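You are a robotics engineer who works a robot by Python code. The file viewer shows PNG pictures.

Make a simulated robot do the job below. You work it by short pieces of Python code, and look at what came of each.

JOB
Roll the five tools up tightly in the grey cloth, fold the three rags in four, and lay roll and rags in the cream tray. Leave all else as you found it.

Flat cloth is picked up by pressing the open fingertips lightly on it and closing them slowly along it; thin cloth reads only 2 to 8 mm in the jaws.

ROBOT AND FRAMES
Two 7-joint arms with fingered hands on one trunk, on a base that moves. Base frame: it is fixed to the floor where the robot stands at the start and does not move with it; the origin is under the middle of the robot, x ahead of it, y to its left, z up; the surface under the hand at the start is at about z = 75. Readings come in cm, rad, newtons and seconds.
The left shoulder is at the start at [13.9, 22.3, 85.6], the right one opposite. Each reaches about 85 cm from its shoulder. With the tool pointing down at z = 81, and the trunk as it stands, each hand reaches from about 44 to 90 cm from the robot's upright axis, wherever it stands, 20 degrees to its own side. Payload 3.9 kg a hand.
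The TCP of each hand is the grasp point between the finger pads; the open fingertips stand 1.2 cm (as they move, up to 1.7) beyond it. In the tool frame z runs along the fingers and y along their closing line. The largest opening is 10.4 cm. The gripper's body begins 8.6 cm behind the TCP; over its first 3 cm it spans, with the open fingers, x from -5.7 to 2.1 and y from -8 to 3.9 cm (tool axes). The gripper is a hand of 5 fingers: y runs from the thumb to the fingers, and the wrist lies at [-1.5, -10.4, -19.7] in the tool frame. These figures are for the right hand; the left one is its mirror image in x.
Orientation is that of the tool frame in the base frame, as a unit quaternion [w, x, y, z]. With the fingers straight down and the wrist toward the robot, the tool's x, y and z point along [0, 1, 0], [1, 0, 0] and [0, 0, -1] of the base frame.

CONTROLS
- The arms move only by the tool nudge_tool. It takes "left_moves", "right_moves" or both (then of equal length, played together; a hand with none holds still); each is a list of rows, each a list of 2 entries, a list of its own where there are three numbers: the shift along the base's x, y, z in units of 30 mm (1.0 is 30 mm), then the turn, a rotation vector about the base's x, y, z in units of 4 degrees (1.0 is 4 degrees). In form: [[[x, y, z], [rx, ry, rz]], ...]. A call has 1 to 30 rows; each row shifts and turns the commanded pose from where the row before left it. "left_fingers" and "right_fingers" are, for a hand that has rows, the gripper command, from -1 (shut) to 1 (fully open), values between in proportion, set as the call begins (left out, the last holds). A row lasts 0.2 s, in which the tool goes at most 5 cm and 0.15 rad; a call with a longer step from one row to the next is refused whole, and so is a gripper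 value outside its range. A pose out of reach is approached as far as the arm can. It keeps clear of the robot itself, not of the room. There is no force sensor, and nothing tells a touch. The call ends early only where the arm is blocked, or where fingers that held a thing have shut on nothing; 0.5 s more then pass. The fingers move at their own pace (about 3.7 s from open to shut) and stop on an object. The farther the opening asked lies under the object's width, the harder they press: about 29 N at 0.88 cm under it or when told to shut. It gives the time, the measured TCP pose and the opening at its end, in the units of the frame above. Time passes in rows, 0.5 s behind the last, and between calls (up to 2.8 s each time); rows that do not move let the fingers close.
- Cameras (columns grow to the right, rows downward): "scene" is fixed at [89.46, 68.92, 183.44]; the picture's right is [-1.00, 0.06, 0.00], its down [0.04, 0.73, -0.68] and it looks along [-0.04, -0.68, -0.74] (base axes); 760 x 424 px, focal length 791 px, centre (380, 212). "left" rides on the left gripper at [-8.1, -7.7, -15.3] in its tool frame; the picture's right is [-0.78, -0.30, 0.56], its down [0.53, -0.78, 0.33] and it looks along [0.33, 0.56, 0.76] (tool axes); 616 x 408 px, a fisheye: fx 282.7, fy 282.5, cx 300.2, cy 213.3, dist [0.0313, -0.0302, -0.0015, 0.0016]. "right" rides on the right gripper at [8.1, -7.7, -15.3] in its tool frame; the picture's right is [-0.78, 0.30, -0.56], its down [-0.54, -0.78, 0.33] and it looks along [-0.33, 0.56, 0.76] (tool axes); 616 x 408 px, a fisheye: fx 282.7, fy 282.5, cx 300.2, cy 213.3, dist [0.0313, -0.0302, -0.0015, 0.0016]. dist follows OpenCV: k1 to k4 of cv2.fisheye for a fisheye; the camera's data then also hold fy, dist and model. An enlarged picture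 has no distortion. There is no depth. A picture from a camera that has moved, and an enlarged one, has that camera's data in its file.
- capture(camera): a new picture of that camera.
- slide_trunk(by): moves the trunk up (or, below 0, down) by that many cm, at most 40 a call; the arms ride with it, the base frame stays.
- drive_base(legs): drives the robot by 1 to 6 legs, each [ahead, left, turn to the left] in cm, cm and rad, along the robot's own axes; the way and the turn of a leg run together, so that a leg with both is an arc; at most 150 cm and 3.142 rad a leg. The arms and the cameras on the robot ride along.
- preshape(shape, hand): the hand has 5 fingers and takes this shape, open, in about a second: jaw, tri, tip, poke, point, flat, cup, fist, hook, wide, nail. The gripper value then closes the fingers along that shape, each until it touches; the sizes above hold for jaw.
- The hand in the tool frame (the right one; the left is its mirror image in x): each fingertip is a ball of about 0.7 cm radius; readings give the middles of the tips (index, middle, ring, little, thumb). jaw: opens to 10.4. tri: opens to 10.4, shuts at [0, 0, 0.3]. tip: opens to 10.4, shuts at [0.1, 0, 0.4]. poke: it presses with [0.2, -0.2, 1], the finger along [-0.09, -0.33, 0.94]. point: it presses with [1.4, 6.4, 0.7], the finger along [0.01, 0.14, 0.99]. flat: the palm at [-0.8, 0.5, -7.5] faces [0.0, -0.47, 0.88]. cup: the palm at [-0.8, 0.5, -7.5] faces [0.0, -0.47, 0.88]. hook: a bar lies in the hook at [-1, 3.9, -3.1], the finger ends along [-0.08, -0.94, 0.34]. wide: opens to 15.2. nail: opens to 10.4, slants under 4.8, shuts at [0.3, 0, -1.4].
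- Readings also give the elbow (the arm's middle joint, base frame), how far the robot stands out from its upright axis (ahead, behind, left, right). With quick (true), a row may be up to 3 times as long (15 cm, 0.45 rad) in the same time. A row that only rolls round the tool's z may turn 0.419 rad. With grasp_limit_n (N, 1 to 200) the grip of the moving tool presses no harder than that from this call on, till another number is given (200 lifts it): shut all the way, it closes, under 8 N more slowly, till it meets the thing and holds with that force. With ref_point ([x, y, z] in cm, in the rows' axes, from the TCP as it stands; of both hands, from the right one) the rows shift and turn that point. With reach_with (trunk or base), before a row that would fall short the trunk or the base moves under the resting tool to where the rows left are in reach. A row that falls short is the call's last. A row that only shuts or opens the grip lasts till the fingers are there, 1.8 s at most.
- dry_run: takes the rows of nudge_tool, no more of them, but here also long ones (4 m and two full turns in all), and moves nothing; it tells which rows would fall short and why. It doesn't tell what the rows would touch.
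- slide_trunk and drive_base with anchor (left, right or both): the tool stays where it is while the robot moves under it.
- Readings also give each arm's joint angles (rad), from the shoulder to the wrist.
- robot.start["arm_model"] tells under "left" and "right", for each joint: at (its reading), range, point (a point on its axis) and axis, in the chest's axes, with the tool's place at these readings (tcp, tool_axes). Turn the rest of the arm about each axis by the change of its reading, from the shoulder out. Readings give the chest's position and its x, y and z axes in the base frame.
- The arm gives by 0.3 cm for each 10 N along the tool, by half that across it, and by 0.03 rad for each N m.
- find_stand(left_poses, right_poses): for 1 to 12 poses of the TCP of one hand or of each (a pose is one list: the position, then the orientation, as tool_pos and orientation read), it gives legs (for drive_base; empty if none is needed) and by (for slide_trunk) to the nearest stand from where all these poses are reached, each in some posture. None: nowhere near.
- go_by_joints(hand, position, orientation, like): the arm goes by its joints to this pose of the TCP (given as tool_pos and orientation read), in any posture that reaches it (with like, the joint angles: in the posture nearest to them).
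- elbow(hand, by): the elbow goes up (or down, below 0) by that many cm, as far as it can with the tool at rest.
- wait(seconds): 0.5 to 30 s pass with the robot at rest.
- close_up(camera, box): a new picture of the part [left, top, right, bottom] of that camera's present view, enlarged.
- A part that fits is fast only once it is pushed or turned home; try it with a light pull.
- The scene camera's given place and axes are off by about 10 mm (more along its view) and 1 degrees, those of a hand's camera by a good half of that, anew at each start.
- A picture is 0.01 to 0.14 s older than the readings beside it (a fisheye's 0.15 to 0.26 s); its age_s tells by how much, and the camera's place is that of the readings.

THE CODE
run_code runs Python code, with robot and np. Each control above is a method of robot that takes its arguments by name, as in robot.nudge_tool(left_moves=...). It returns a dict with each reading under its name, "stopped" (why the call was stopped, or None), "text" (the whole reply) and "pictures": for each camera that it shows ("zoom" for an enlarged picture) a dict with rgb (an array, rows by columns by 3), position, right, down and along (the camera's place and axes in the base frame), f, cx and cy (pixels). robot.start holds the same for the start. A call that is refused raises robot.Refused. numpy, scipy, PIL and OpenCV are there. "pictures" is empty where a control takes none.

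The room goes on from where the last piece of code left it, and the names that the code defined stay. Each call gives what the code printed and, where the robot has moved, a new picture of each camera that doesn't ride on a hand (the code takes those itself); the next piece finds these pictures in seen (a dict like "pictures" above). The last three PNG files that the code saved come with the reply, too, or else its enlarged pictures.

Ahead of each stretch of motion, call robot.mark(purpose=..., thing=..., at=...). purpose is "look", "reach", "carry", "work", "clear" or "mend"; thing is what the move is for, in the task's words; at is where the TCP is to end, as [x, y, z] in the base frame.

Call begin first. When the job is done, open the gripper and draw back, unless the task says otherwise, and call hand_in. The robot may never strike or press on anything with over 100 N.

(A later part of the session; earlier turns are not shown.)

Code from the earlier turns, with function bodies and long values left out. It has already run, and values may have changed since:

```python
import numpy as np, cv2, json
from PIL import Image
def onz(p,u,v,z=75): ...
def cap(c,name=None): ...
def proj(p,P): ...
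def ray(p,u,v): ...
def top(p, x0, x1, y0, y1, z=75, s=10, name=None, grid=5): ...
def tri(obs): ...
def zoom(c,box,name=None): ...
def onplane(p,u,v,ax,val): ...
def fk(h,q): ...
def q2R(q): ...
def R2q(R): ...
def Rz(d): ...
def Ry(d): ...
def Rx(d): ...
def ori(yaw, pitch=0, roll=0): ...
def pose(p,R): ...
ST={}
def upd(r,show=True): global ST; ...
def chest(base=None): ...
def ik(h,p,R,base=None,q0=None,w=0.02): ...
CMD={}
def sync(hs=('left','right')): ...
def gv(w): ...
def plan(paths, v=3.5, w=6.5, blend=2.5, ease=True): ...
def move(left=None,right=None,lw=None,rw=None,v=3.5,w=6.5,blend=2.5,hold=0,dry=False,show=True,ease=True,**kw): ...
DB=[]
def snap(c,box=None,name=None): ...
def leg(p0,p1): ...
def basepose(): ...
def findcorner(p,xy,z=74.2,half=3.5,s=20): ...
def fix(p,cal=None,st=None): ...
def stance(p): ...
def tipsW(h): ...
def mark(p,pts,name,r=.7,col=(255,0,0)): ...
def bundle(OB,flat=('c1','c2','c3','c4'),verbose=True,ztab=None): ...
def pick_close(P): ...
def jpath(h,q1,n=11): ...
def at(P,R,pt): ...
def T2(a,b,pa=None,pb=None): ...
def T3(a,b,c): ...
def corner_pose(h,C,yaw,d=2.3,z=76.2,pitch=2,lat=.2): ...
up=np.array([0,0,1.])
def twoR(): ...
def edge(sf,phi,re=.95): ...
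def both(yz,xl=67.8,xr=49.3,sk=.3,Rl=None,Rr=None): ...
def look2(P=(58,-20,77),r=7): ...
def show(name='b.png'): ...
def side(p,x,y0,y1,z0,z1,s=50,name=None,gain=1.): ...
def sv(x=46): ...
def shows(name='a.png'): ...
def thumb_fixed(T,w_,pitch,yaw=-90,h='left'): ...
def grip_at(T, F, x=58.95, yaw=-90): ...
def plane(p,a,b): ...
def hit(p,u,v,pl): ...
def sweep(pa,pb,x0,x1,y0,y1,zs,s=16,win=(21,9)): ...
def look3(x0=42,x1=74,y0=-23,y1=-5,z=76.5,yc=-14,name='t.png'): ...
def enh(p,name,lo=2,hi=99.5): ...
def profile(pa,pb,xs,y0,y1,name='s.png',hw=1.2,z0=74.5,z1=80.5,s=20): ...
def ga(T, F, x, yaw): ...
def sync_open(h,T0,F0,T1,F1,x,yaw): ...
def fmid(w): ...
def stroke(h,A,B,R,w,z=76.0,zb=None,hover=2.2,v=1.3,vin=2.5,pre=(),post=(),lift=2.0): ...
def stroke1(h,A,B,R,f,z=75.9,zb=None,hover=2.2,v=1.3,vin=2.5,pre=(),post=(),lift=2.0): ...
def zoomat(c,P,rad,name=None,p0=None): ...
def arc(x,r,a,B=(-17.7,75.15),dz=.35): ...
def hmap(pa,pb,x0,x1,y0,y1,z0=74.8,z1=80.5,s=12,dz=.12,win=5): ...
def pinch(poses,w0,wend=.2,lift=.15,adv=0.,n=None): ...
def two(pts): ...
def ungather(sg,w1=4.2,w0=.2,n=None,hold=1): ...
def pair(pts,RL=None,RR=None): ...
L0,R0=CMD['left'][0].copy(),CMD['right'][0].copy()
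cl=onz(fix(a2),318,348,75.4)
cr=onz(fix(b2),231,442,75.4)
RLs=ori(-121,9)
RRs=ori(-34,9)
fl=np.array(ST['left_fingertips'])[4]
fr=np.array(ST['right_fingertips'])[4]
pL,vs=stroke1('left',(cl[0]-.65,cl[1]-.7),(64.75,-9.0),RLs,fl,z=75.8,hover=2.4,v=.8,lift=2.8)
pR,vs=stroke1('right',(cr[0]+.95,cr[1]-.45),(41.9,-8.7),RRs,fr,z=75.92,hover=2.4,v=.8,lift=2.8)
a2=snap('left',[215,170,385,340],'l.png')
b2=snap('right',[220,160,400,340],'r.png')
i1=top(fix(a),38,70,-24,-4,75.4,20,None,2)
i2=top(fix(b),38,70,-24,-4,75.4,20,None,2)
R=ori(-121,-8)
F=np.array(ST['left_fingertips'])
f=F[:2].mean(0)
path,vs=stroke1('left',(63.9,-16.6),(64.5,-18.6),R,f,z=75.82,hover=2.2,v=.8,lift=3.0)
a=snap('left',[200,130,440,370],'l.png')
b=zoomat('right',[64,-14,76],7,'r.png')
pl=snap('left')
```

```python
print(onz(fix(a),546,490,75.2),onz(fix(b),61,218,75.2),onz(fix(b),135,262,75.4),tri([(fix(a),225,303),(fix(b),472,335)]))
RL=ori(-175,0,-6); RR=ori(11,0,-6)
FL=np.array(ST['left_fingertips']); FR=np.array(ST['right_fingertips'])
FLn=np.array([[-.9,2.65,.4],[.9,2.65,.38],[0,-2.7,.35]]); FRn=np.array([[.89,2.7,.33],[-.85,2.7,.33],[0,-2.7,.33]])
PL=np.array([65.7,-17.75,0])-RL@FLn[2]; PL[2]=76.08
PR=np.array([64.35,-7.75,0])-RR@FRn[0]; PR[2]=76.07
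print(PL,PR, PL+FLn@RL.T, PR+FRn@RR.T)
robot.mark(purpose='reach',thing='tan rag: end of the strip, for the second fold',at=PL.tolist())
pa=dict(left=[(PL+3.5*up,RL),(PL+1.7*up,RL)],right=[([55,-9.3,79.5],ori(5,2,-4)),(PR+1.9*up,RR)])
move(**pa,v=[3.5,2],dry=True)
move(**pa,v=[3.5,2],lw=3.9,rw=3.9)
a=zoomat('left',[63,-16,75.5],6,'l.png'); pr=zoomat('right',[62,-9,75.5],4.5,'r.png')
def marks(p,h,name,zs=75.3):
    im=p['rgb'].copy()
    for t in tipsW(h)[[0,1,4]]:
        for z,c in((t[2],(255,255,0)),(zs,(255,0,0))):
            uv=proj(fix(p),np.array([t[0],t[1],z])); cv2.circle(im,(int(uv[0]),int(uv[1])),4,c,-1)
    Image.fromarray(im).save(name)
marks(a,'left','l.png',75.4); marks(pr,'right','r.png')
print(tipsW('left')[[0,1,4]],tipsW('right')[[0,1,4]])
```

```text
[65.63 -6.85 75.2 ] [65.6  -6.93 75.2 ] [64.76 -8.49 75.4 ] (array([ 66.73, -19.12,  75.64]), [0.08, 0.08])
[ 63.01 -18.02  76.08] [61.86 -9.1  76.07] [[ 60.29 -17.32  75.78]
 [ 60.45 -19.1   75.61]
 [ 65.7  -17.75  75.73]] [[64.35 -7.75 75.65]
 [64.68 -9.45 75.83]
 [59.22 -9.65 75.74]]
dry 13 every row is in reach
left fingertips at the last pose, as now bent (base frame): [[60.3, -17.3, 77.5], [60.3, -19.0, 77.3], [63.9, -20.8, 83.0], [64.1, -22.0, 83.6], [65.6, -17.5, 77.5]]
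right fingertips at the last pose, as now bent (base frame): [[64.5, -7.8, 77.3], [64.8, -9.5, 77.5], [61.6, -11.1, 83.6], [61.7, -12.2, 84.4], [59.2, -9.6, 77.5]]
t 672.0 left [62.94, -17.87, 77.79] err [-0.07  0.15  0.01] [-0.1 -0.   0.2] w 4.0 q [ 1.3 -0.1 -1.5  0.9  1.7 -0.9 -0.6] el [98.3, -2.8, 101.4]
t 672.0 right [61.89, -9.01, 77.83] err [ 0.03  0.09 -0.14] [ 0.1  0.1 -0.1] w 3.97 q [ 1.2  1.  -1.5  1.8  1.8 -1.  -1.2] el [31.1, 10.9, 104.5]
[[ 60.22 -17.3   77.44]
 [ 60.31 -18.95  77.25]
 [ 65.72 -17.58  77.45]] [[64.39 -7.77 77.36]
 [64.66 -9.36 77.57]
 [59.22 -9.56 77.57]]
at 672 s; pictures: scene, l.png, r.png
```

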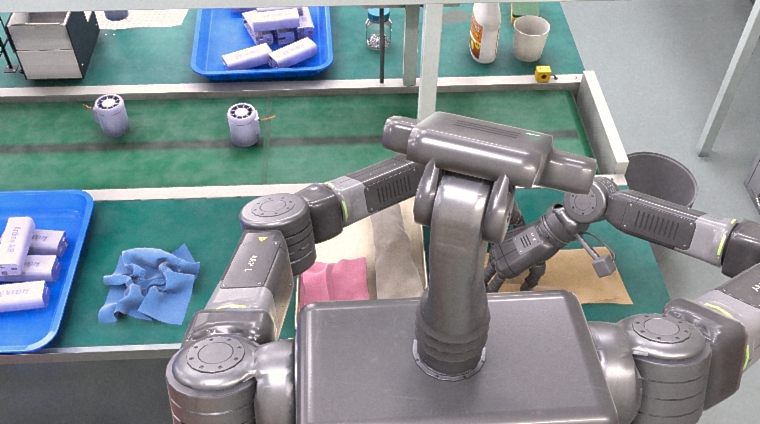

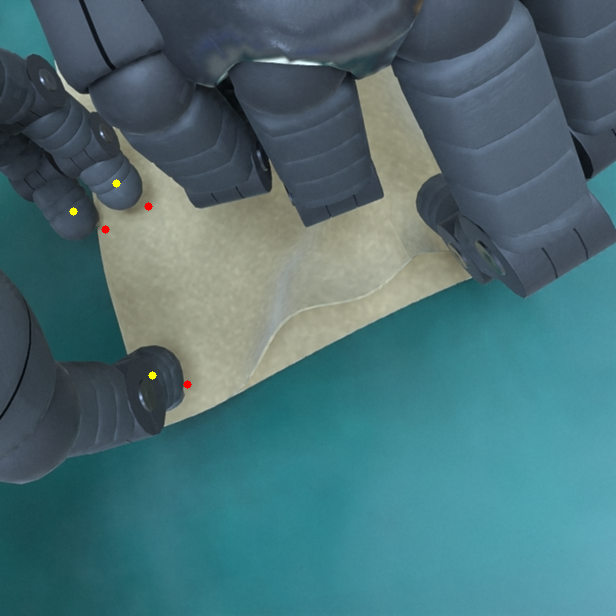

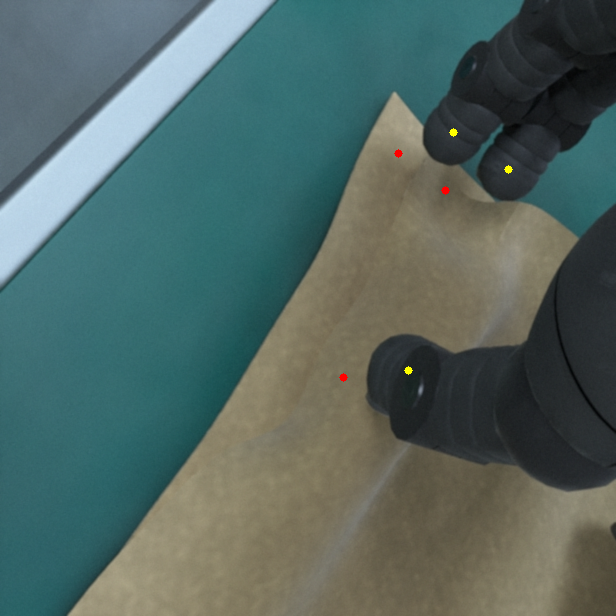

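```python
PR+=[-.25,.05,0]; PL+=[0,.1,0]
move(left=[(PL,RL)],right=[(PR,RR)],v=.8)
print(tipsW('left')[[0,1,4]],tipsW('right')[[0,1,4]])
b0=zoomat('right',[62,-9,75.5],4.5,'s.png')
pinch({'left':0,'right':0},4.0,adv={'left':1.6,'right':-1.6})
a=zoomat('left',[61,-15,76],8,'l.png'); b=zoomat('right',[60,-10,76],6,'r.png')
```

```text
t 673.3 left [62.95, -17.77, 76.26] err [-0.06  0.15  0.18] [-0.3  0.   0.3] w 4.03 q [ 1.3 -0.1 -1.5  0.9  1.7 -0.9 -0.6] el [97.9, -2.4, 100.6]
t 673.3 right [61.72, -9.01, 76.29] err [0.11 0.04 0.22] [-0.2  0.1 -0.3] w 4.0 q [ 1.2  1.  -1.5  1.8  1.8 -0.9 -1.2] el [31.2, 11.0, 103.8]
[[ 60.23 -17.21  75.91]
 [ 60.48 -18.88  75.82]
 [ 65.72 -17.48  75.92]] [[64.11 -7.76 75.84]
 [64.49 -9.37 76.04]
 [59.04 -9.56 76.03]]
left [61.38, -17.82, 76.26] w 0.37 gaps [1.5  1.44] None
right [60.23, -9.31, 76.38] w 0.0 gaps [1.47 1.26] None
at 676 s; pictures: scene, s.png, l.png, r.png
```

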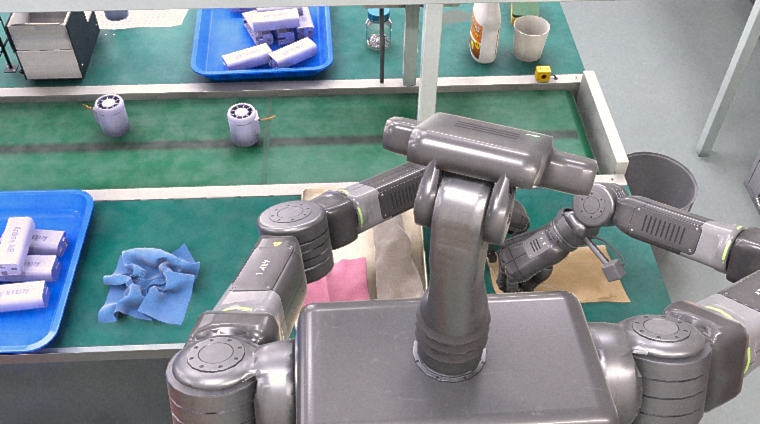

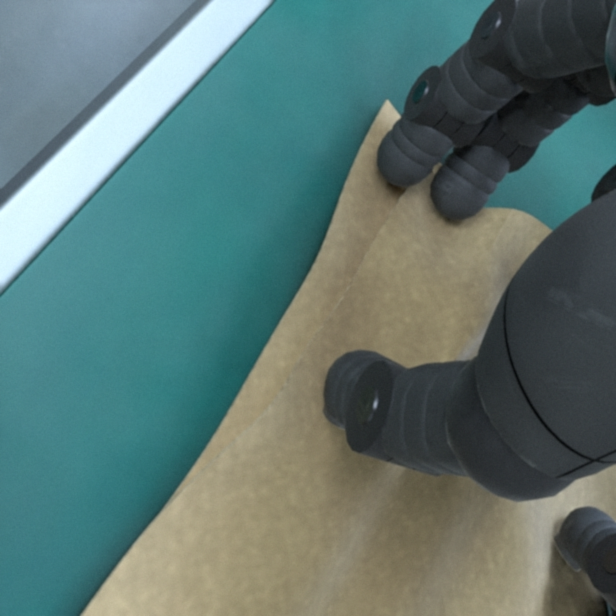

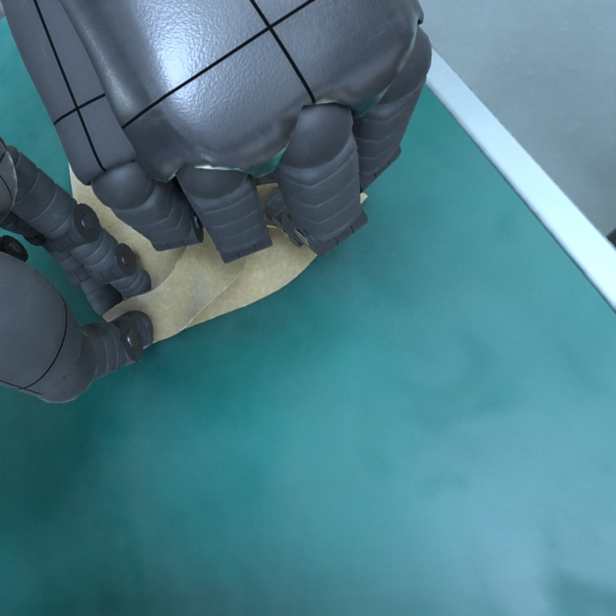

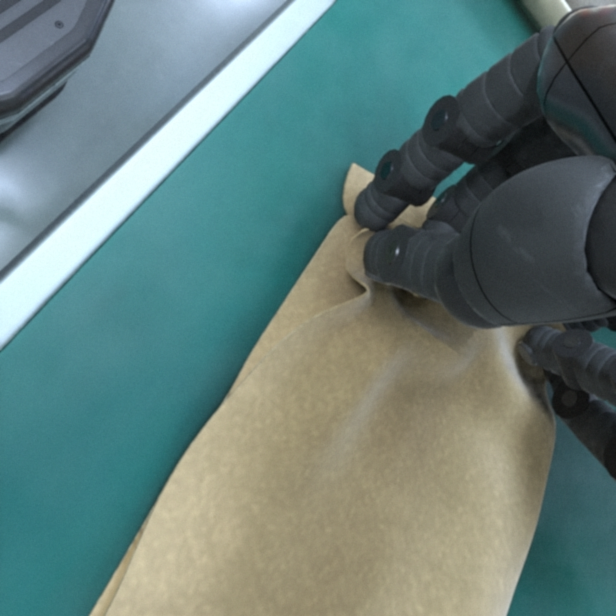

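```python
print(onz(fix(b),355,163,75.2),onz(fix(b0),388,100,75.2))
b2=zoomat('right',[60.3,-8.8,76],2.6,'r.png'); a2=zoomat('left',[62,-10,76],4,'l.png'); c=snap('scene',[480,230,650,320],'s.png')
```

```text
[61.69 -7.32 75.2 ] [65.48 -6.87 75.2 ]
at 676 s; pictures: r.png, l.png, s.png
```

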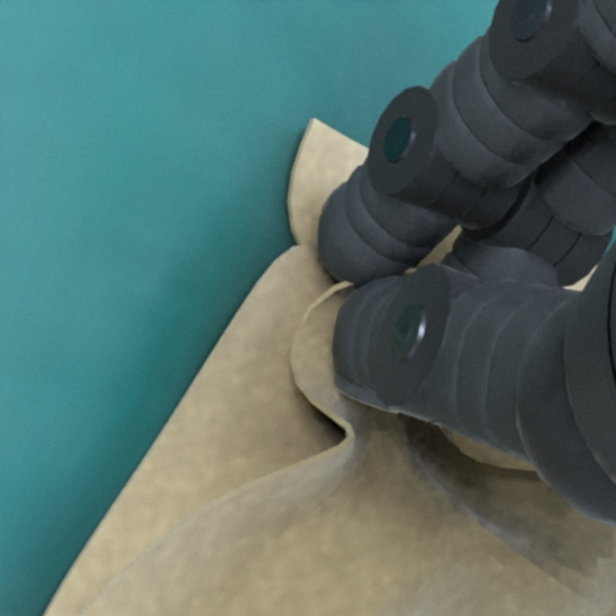

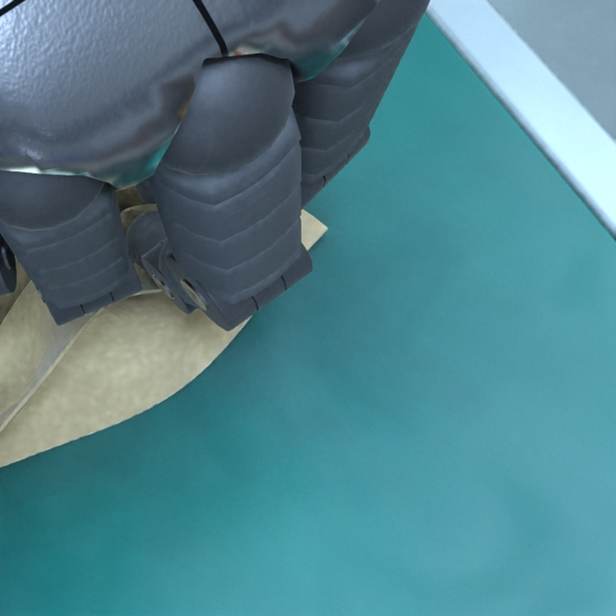

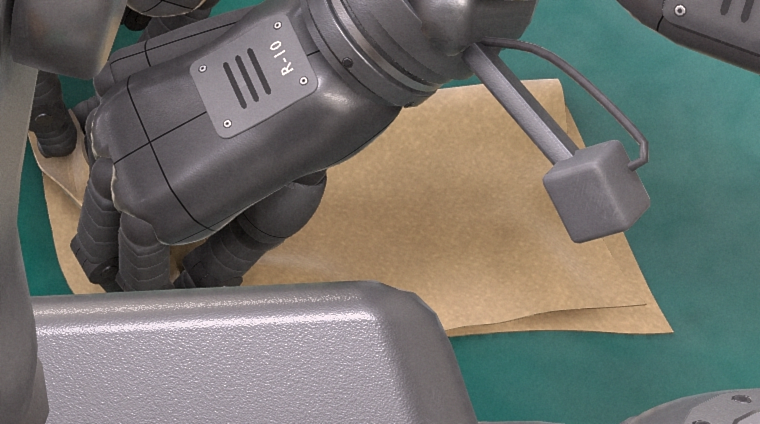

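```python
robot.mark(purpose='carry',thing='tan rag, to be folded into the cream tray',at=[100,-30,100])
L0,R0=CMD['left'][0].copy(),CMD['right'][0].copy()
move(left=[(L0+[0,0,2],None),(L0+[0,0,6],None)],right=[(R0+[0,0,2],None),(R0+[0,0,6],None)],v=[1.2,2])
a=snap('left',[250,150,490,390],'l.png'); b=snap('right',[170,200,400,408],'r.png'); c=snap('scene',[460,200,660,320],'s.png')
for h in('left','right'): f=np.array(ST[h+'_fingertips']); print((f[:2,1]-f[4,1]).round(2))
```

```text
t 677.9 left [61.31, -17.92, 82.25] err [-0.11  0.14  0.02] [-0.2 -0.   0.3] w 0.0 q [ 1.4 -0.1 -1.5  0.9  1.7 -1.  -0.5] el [97.3, -3.4, 103.8]
t 677.9 right [60.07, -9.29, 82.09] err [ 0.03  0.07 -0.13] [ 0.1 -0.  -0.3] w 0.0 q [ 1.3  1.1 -1.4  1.9  1.9 -1.1 -1.2] el [30.0, 12.0, 105.9]
[1.5  1.32]
[1.13 0.81]
at 678 s; pictures: scene, l.png, r.png, s.png
```

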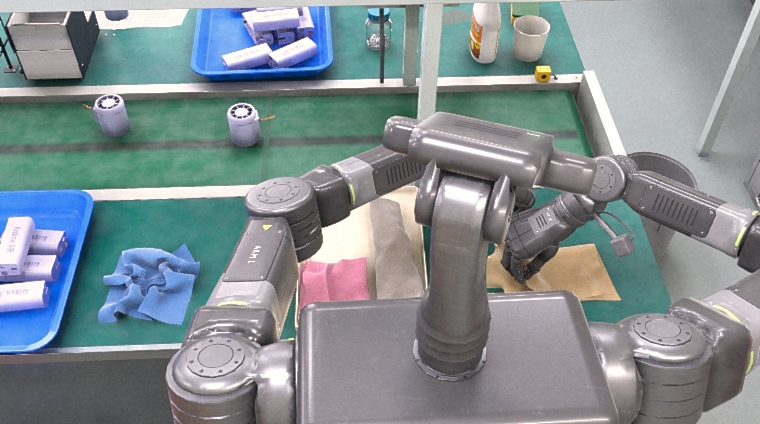

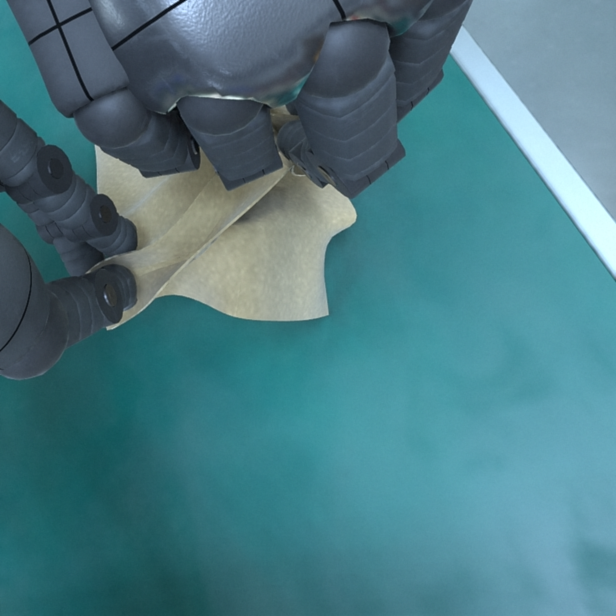

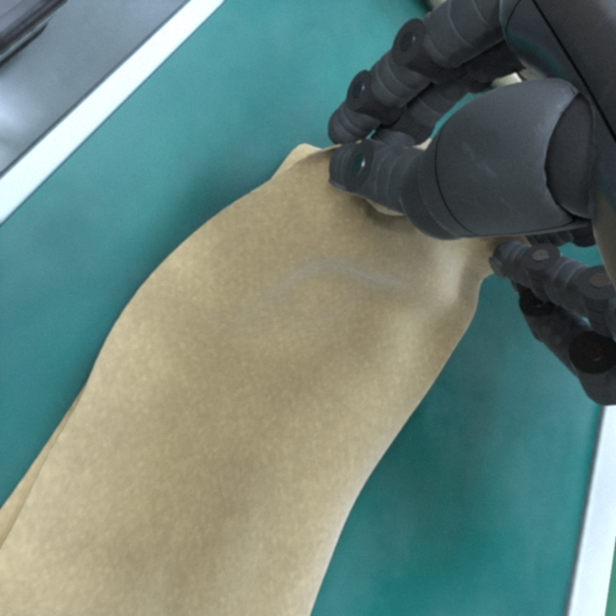

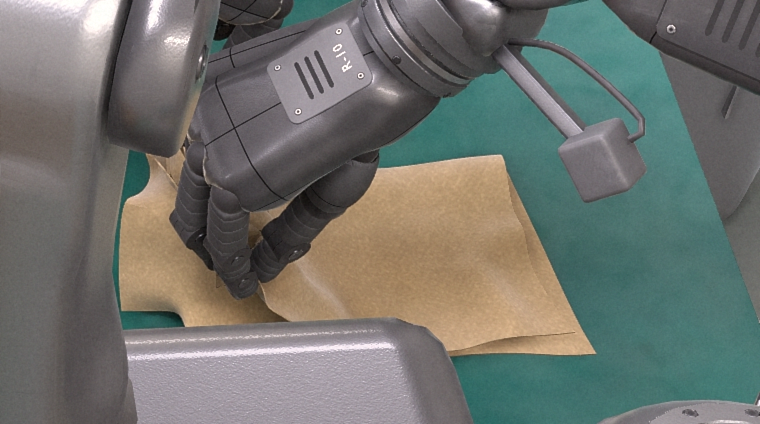

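```python
print(tri([(fix(a),328,315),(fix(c),122,310)]),onz(fix(a),328,315,75.2))
print(tri([(fix(a),356,215),(fix(b),303,144)]),tri([(fix(a),330,240),(fix(c),178,314)]),tri([(fix(a),240,319),(fix(c),123,205)]))
print(onz(fix(c),597,354,75.2),onz(fix(c),503,155,75.6))
a2=zoomat('left',[62,-11,76],5,'l.png'); c2=snap('scene',[485,240,555,300],'s.png')
```

```text
(array([ 64.98, -12.12,  74.93]), [0.02, 0.02]) [ 65.   -12.09  75.2 ]
(array([62.05, -9.5 , 76.24]), [0.03, 0.03]) (array([ 62.63, -10.76,  76.22]), [0.02, 0.02]) (array([ 65.16, -14.24,  80.42]), [0.06, 0.06])
[42.72 -7.93 75.2 ] [ 44.27 -20.18  75.6 ]
at 678 s; pictures: l.png, s.png
```

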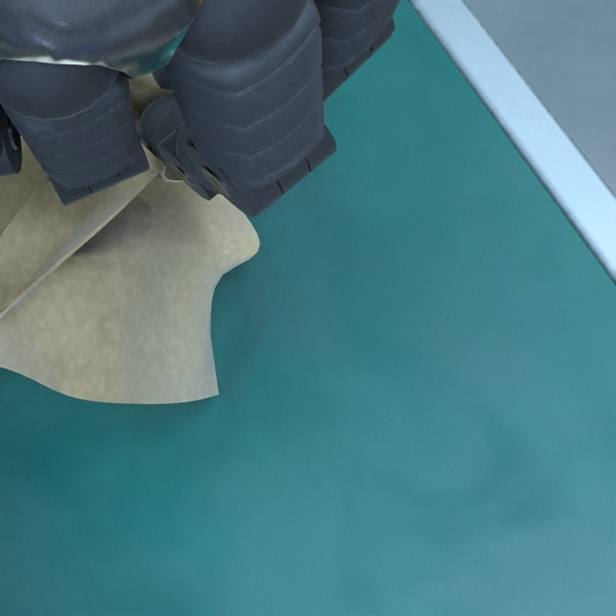

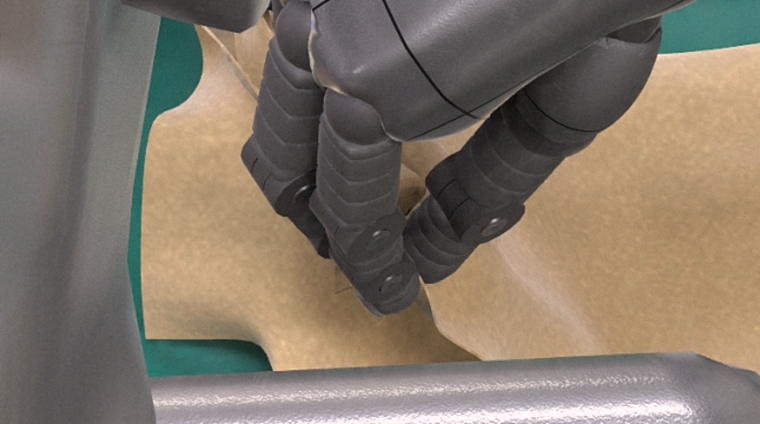

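```python
robot.mark(purpose='mend',thing='tan rag: lay the end down to pinch both layers anew',at=[60.5,-13.8,78.5])
move(left=[([61.7,-20.5,80.2],None),([61.9,-22.8,76.8],None)],right=[([60.2,-11.8,80.8],None),([60.4,-14.0,78.6],None)],v=1.2)
a=snap('left',[250,150,490,390],'l.png'); b=snap('right',[170,170,400,400],'r.png'); c=snap('scene',[460,200,660,320],'s.png')
```

```text
t 680.8 left [61.78, -22.6, 76.86] err [-0.12  0.2   0.06] [-0.2 -0.   0.3] w 0.0 q [ 1.3 -0.3 -1.4  0.4  1.8 -1.  -1. ] el [90.2, -1.0, 102.7]
t 680.8 right [60.44, -13.94, 78.47] err [ 0.04  0.06 -0.13] [ 0.1 -0.  -0.3] w 0.0 q [ 1.2  0.9 -1.4  1.6  1.9 -1.1 -1.3] el [32.6, 8.8, 104.1]
at 681 s; pictures: scene, l.png, r.png, s.png
```

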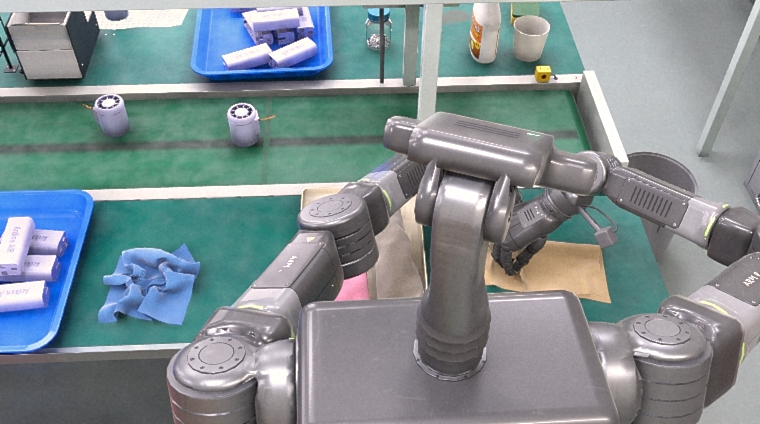

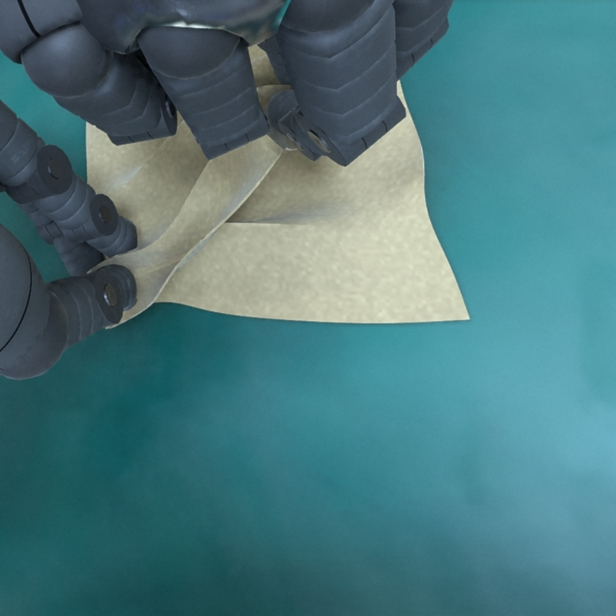

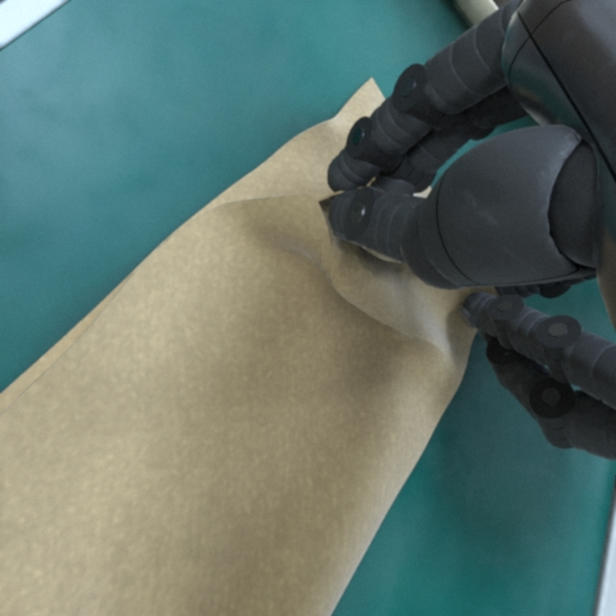

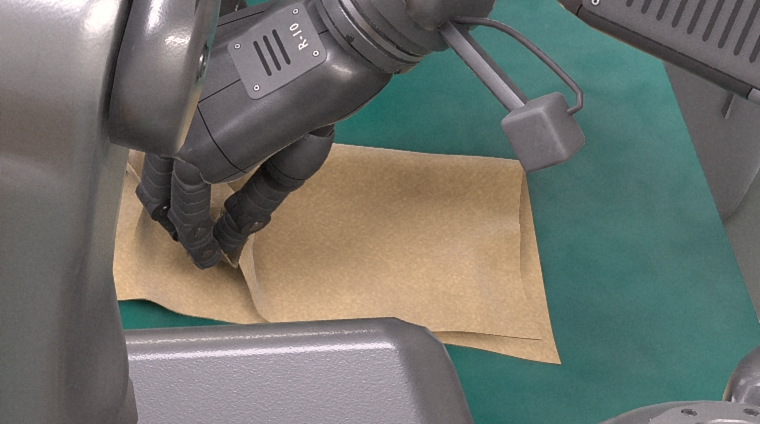

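```python
i1=top(fix(a),50,72,-27,-6,75.4,28,None,2); i2=top(fix(b),50,72,-27,-6,75.4,28,None,2)
Image.fromarray(np.hstack([i1,i2])).save('s.png')
print(tri([(fix(a),469,319),(fix(b),372,78)]),tri([(fix(a),423,172),(fix(b),320,122)]))
a2=zoomat('left',[61,-15,77],4,'l.png'); b2=zoomat('right',[60,-13,77],3.5,'r.png')
print(tipsW('left')[[0,1,4]],tipsW('right')[[0,1,4]])
```

```text
(array([ 67.54, -12.99,  74.98]), [0.05, 0.05]) (array([ 63.46, -12.04,  75.47]), [0.01, 0.01])
[[ 61.91 -21.82  76.66]
 [ 62.23 -23.27  76.42]
 [ 63.47 -22.31  76.71]] [[ 60.84 -12.96  77.96]
 [ 60.86 -14.75  77.92]
 [ 59.85 -13.76  78.13]]
at 681 s; pictures: s.png, l.png, r.png
```

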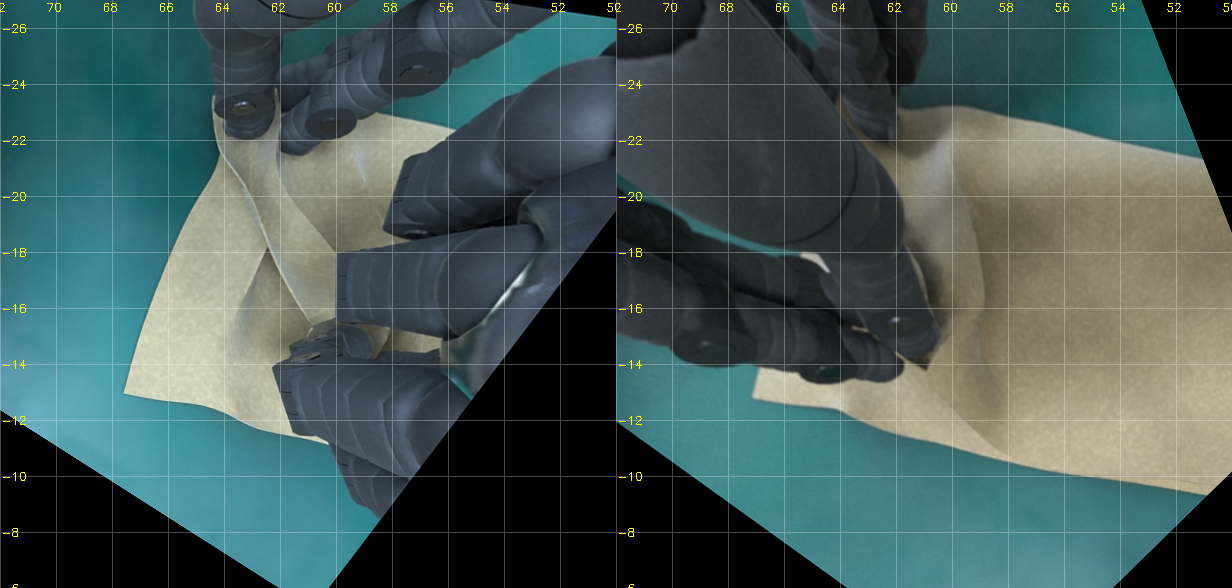

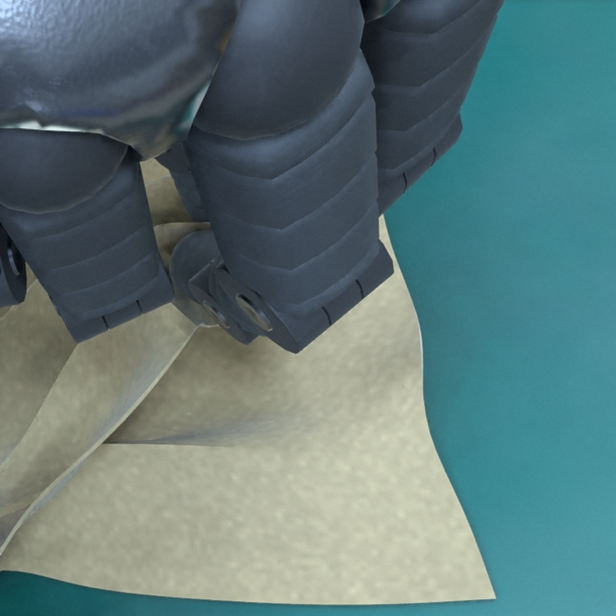

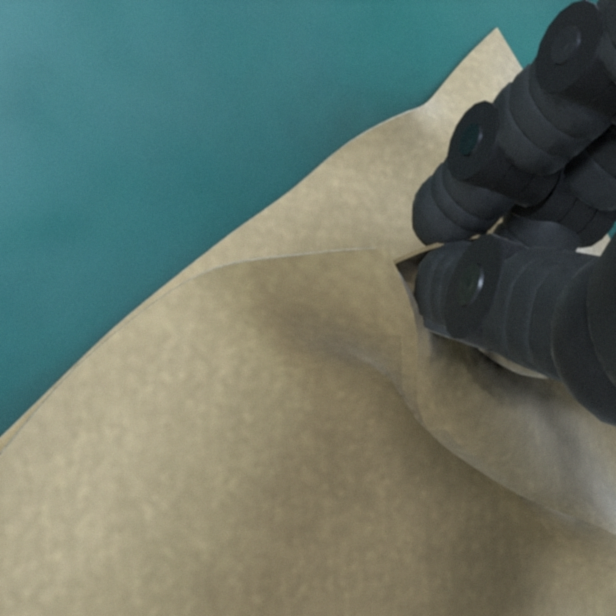

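```python
Ra=ori(-3,10,-8)
th=np.array([61.0,-13.9,76.35])
p1=th-Ra@np.array([-.1,-.65,.37]); p2=th-Ra@np.array([0,-2.65,.33])
print(p1,p2)
move(right=[(p1,Ra)],v=1.0)
move(right=[(p2,Ra)],v=.32,ease=False,hold=1,rw=3.9)
print(tipsW('right')[[0,1,4]])
a=zoomat('left',[63,-15,76],6,'l.png'); b=zoomat('right',[63,-14,76],5,'r.png'); marks(b,'right','r.png'); c=snap('scene',[480,215,580,300],'s.png')
```

```text
[ 61.58 -13.76  76.81] [ 63.55 -13.92  77.13]
t 682.1 right [61.58, -13.73, 76.7] err [-0.    0.03 -0.11] [-0.2 -0.1 -0.1] w 0.0 q [ 1.1  1.  -1.4  1.7  2.  -0.8 -1.3] el [31.1, 12.0, 102.4]
t 683.9 right [63.61, -13.81, 77.04] err [ 0.06  0.11 -0.09] [ 0.  -0.   0.1] w 3.81 q [ 1.1  1.  -1.4  1.7  1.9 -0.8 -1.2] el [31.7, 10.8, 102.6]
[[ 66.43 -13.02  77.  ]
 [ 66.29 -14.76  77.2 ]
 [ 60.86 -13.83  76.16]]
at 684 s; pictures: scene, l.png, r.png, s.png
```

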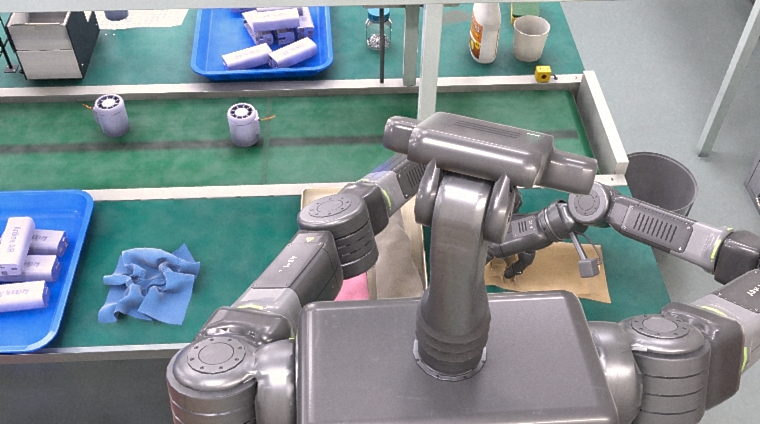

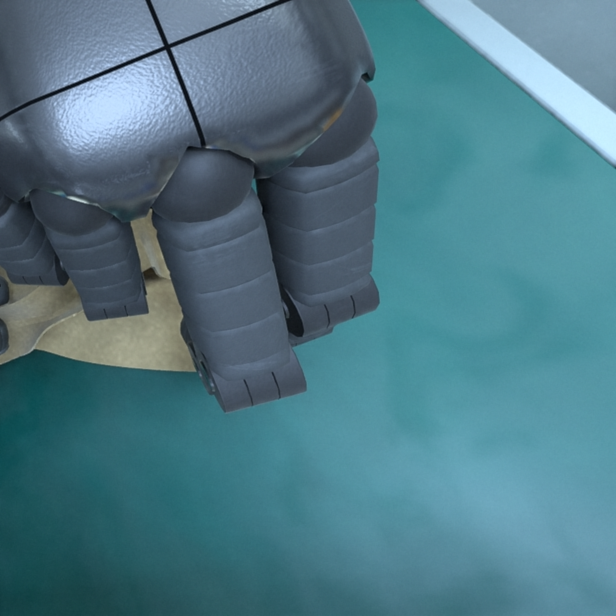

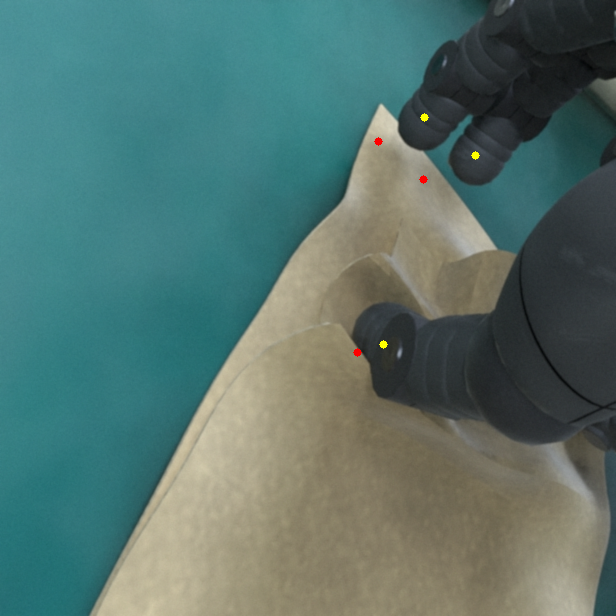

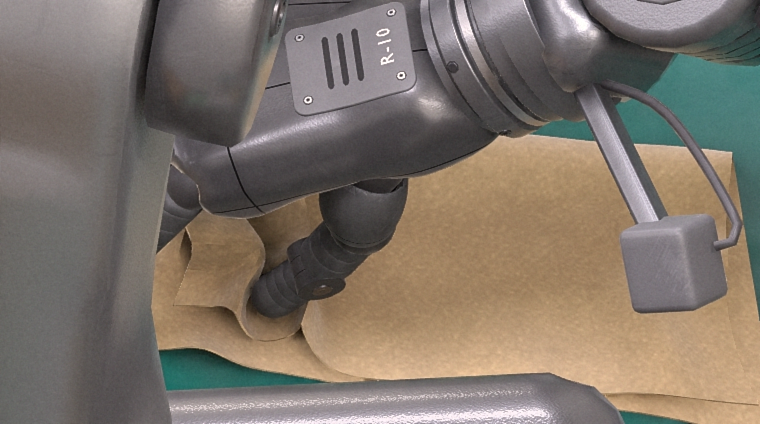

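```python
Rb=ori(-9,0,-5)
p=np.array([60.95,-13.9,0])-Rb@np.array([0,-2.65,.33]); p[2]=76.04
move(right=[(p,Rb)],v=.6,w=4)
print(tipsW('right')[[0,1,4]])
b0=zoomat('right',[63,-14,76],5,'s.png')
pinch({'right':0},3.9,adv=-1.6)
a=zoomat('left',[63,-15,76],6,'l.png'); b=zoomat('right',[62,-14,76],4,'r.png')
```

```text
t 685.3 right [63.72, -14.24, 76.3] err [0.15 0.05 0.26] [-0.  -0.1  0.1] w 3.83 q [ 1.2  0.9 -1.5  1.7  1.7 -0.8 -0.8] el [32.9, 8.5, 103.8]
[[ 66.39 -13.76  75.74]
 [ 66.24 -15.51  75.95]
 [ 60.88 -13.87  75.9 ]]
right [62.18, -14.16, 76.47] w 0.0 gaps [1.47 1.43] None
at 688 s; pictures: scene, s.png, l.png, r.png
```

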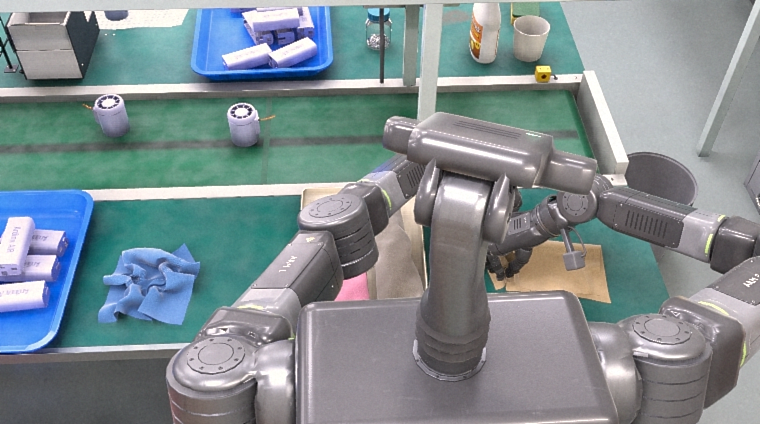

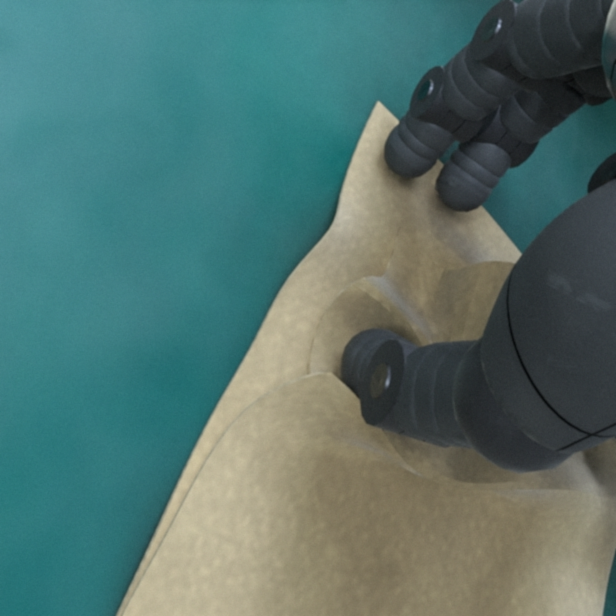

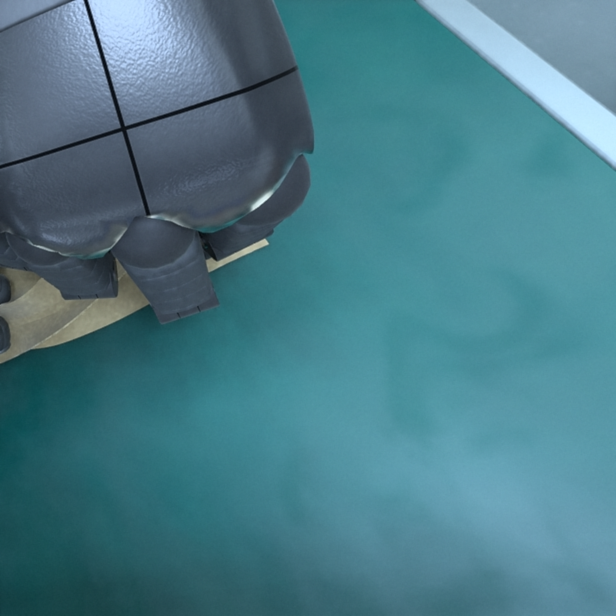

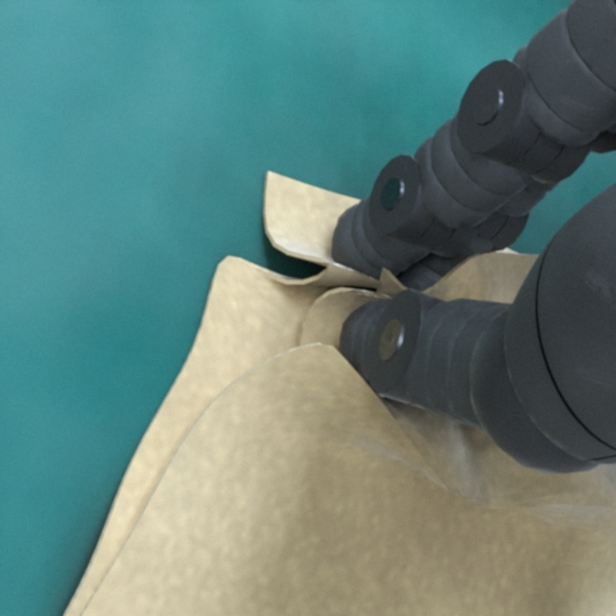

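```python
robot.mark(purpose='carry',thing='tan rag, to be folded into the cream tray',at=[100,-31,100])
L0,R0=CMD['left'][0].copy(),CMD['right'][0].copy()
zt=88
move(left=[(L0+[0,.2,1.5],None),([62,-21.6,zt],None)],right=[(R0+[0,0,2],None),([62.2,-13.0,zt],ori(-4,0,-6))],v=[1.2,2.5])
a=snap('left',None,'l.png'); b=snap('right',None,'r.png'); c=snap('scene',[460,170,660,310],'s.png')
for h in('left','right'): f=np.array(ST[h+'_fingertips']); print((f[:2,1]-f[4,1]).round(2))
Lc,Rc_=CMD['left'],CMD['right']; M0=(Lc[0]+Rc_[0])/2; GR={'left':(Lc[0]-M0,Lc[1]),'right':(Rc_[0]-M0,Rc_[1])}
for base in (None,(80.37,27,-90),(80.37,25,-90)):
  for m in ([100.5,-27,100],[100.5,-27,96],[85,-27,86],[92,-27,77]):
    P=two([(m,0)]); o=[]
    for h in P: q,e,mg,el=ik(h,*P[h][0],base=base); o.append((round(e,2),round(mg,2)))
    print(base,m,o)
```

```text
t 689.9 left [61.9, -21.36, 88.05] err [-0.1   0.24  0.05] [-0.2 -0.1  0.3] w 0.0 q [ 1.5 -0.1 -1.5  0.8  1.8 -1.1 -0.6] el [95.9, -4.0, 108.2]
t 689.9 right [62.2, -12.95, 87.85] err [ 0.    0.05 -0.15] [ 0.1 -0.1 -0.2] w 0.0 q [ 1.4  1.  -1.4  1.9  1.8 -1.  -0.8] el [30.7, 10.1, 108.4]
[1.53 1.32]
[1.45 1.68]
None [100.5, -27, 100] [(np.float64(0.02), np.float64(0.26)), (np.float64(0.0), np.float64(0.2))]
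None [100.5, -27, 96] [(np.float64(0.01), np.float64(0.33)), (np.float64(0.0), np.float64(0.21))]
None [85, -27, 86] [(np.float64(0.01), np.float64(0.36)), (np.float64(0.0), np.float64(0.66))]
None [92, -27, 77] [(np.float64(0.46), np.float64(0.11)), (np.float64(0.0), np.float64(0.44))]
(80.37, 27, -90) [100.5, -27, 100] [(np.float64(0.0), np.float64(0.39)), (np.float64(0.0), np.float64(0.29))]
(80.37, 27, -90) [100.5, -27, 96] [(np.float64(0.0), np.float64(0.44)), (np.float64(0.0), np.float64(0.3))]
(80.37, 27, -90) [85, -27, 86] [(np.float64(0.0), np.float64(0.67)), (np.float64(0.0), np.float64(0.74))]
(80.37, 27, -90) [92, -27, 77] [(np.float64(0.0), np.float64(0.68)), (np.float64(0.0), np.float64(0.52))]
(80.37, 25, -90) [100.5, -27, 100] [(np.float64(0.0), np.float64(0.43)), (np.float64(0.0), np.float64(0.32))]
(80.37, 25, -90) [100.5, -27, 96] [(np.float64(0.0), np.float64(0.48)), (np.float64(0.0), np.float64(0.33))]
(80.37, 25, -90) [85, -27, 86] [(np.float64(0.0), np.float64(0.7)), (np.float64(0.0), np.float64(0.77))]
(80.37, 25, -90) [92, -27, 77] [(np.float64(0.0), np.float64(0.71)), (np.float64(0.0), np.float64(0.55))]
at 690 s; pictures: scene, l.png, r.png, s.png
```

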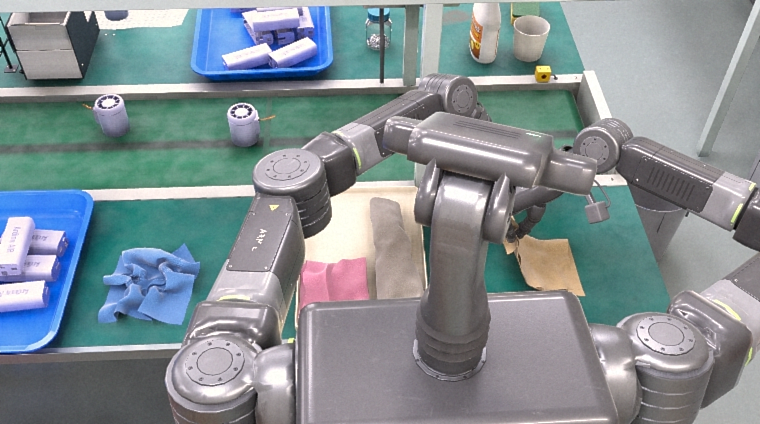

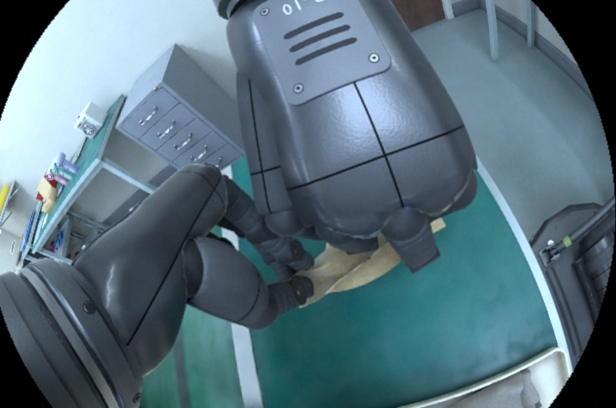

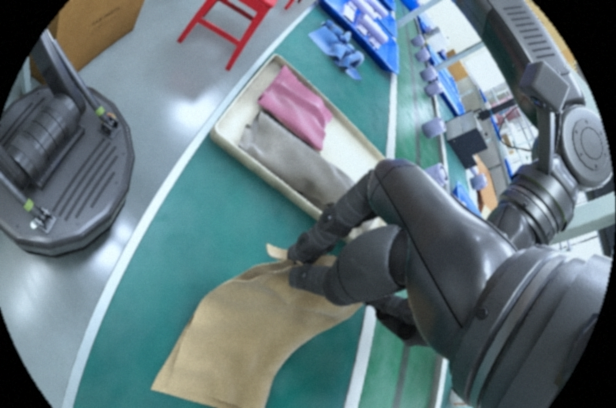

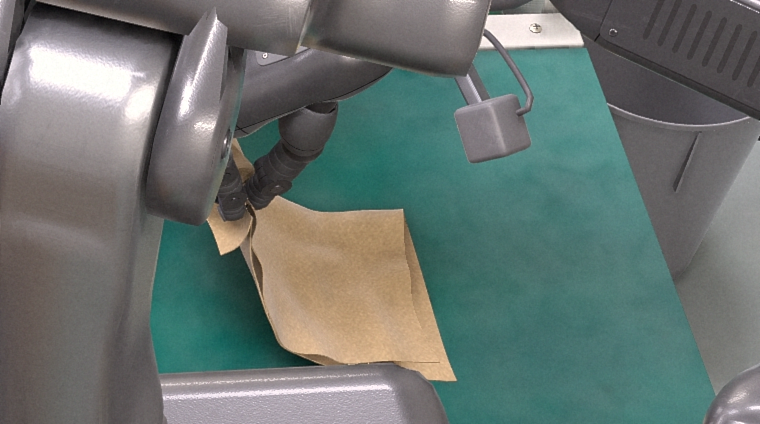

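```python
c_=[(p['id'],p['cam'],np.round(p['position'],0)) for p in DB[-130:] if p['cam']!='scene' and p['rgb'].shape[:2]==(408,616)]
for x in c_: print(x)
def lines(p,L):
    im=p['rgb'].copy(); q=fix(p)
    for (y,z),col in L:
        P=np.array([[x,y,z] for x in np.arange(40,170,2.)]); d=(P-q['position'])@np.array(q['along']); uv=proj(q,P)
        for (u,v),dd in zip(uv,d):
            if dd>-3 and np.isfinite(u): cv2.circle(im,(int(u),int(v)),1,col,-1)
    return im
ids=[p['id'] for p in DB[-130:] if p['cam']!='scene' and p['rgb'].shape[:2]==(408,616) and p['position'][2]>112]
print(ids)
ims=[lines(DB[i],[((-36,113),(255,0,0)),((-36,117),(255,255,0))]) for i in ids[:4]]
Image.fromarray(np.vstack([np.hstack(ims[:2]),np.hstack(ims[2:4])])).save('s.png')
```

```text
(575, 'left', array([59., -2., 95.]))
(576, 'right', array([34., -5., 93.]))
(581, 'left', array([60., -7., 96.]))
(582, 'left', array([ 70., -11.,  93.]))
(583, 'right', array([52., -2., 92.]))
(588, 'left', array([ 68., -11., 104.]))
(589, 'right', array([ 50.,  -2., 103.]))
(591, 'left', array([108., -11., 116.]))
(592, 'right', array([ 93.,   2., 114.]))
(596, 'left', array([ 93., -12., 102.]))
(620, 'left', array([101., -12.,  97.]))
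(635, 'right', array([ 96.,  -7., 100.]))
(637, 'left', array([112.,  -6., 100.]))
(638, 'right', array([ 96.,  -7., 100.]))
(640, 'left', array([114.,  -3., 119.]))
(641, 'right', array([ 93.,  -4., 119.]))
(643, 'left', array([ 62.,  13., 108.]))
(644, 'right', array([ 42.,  13., 108.]))
(645, 'left', array([ 62., -12.,  99.]))
(646, 'right', array([ 42., -12.,  98.]))
(674, 'left', array([62., -7., 96.]))
(699, 'left', array([ 69., -14., 104.]))
(700, 'right', array([ 55.,  -3., 102.]))
[591, 592, 640, 641]
at 690 s; pictures: s.png
```

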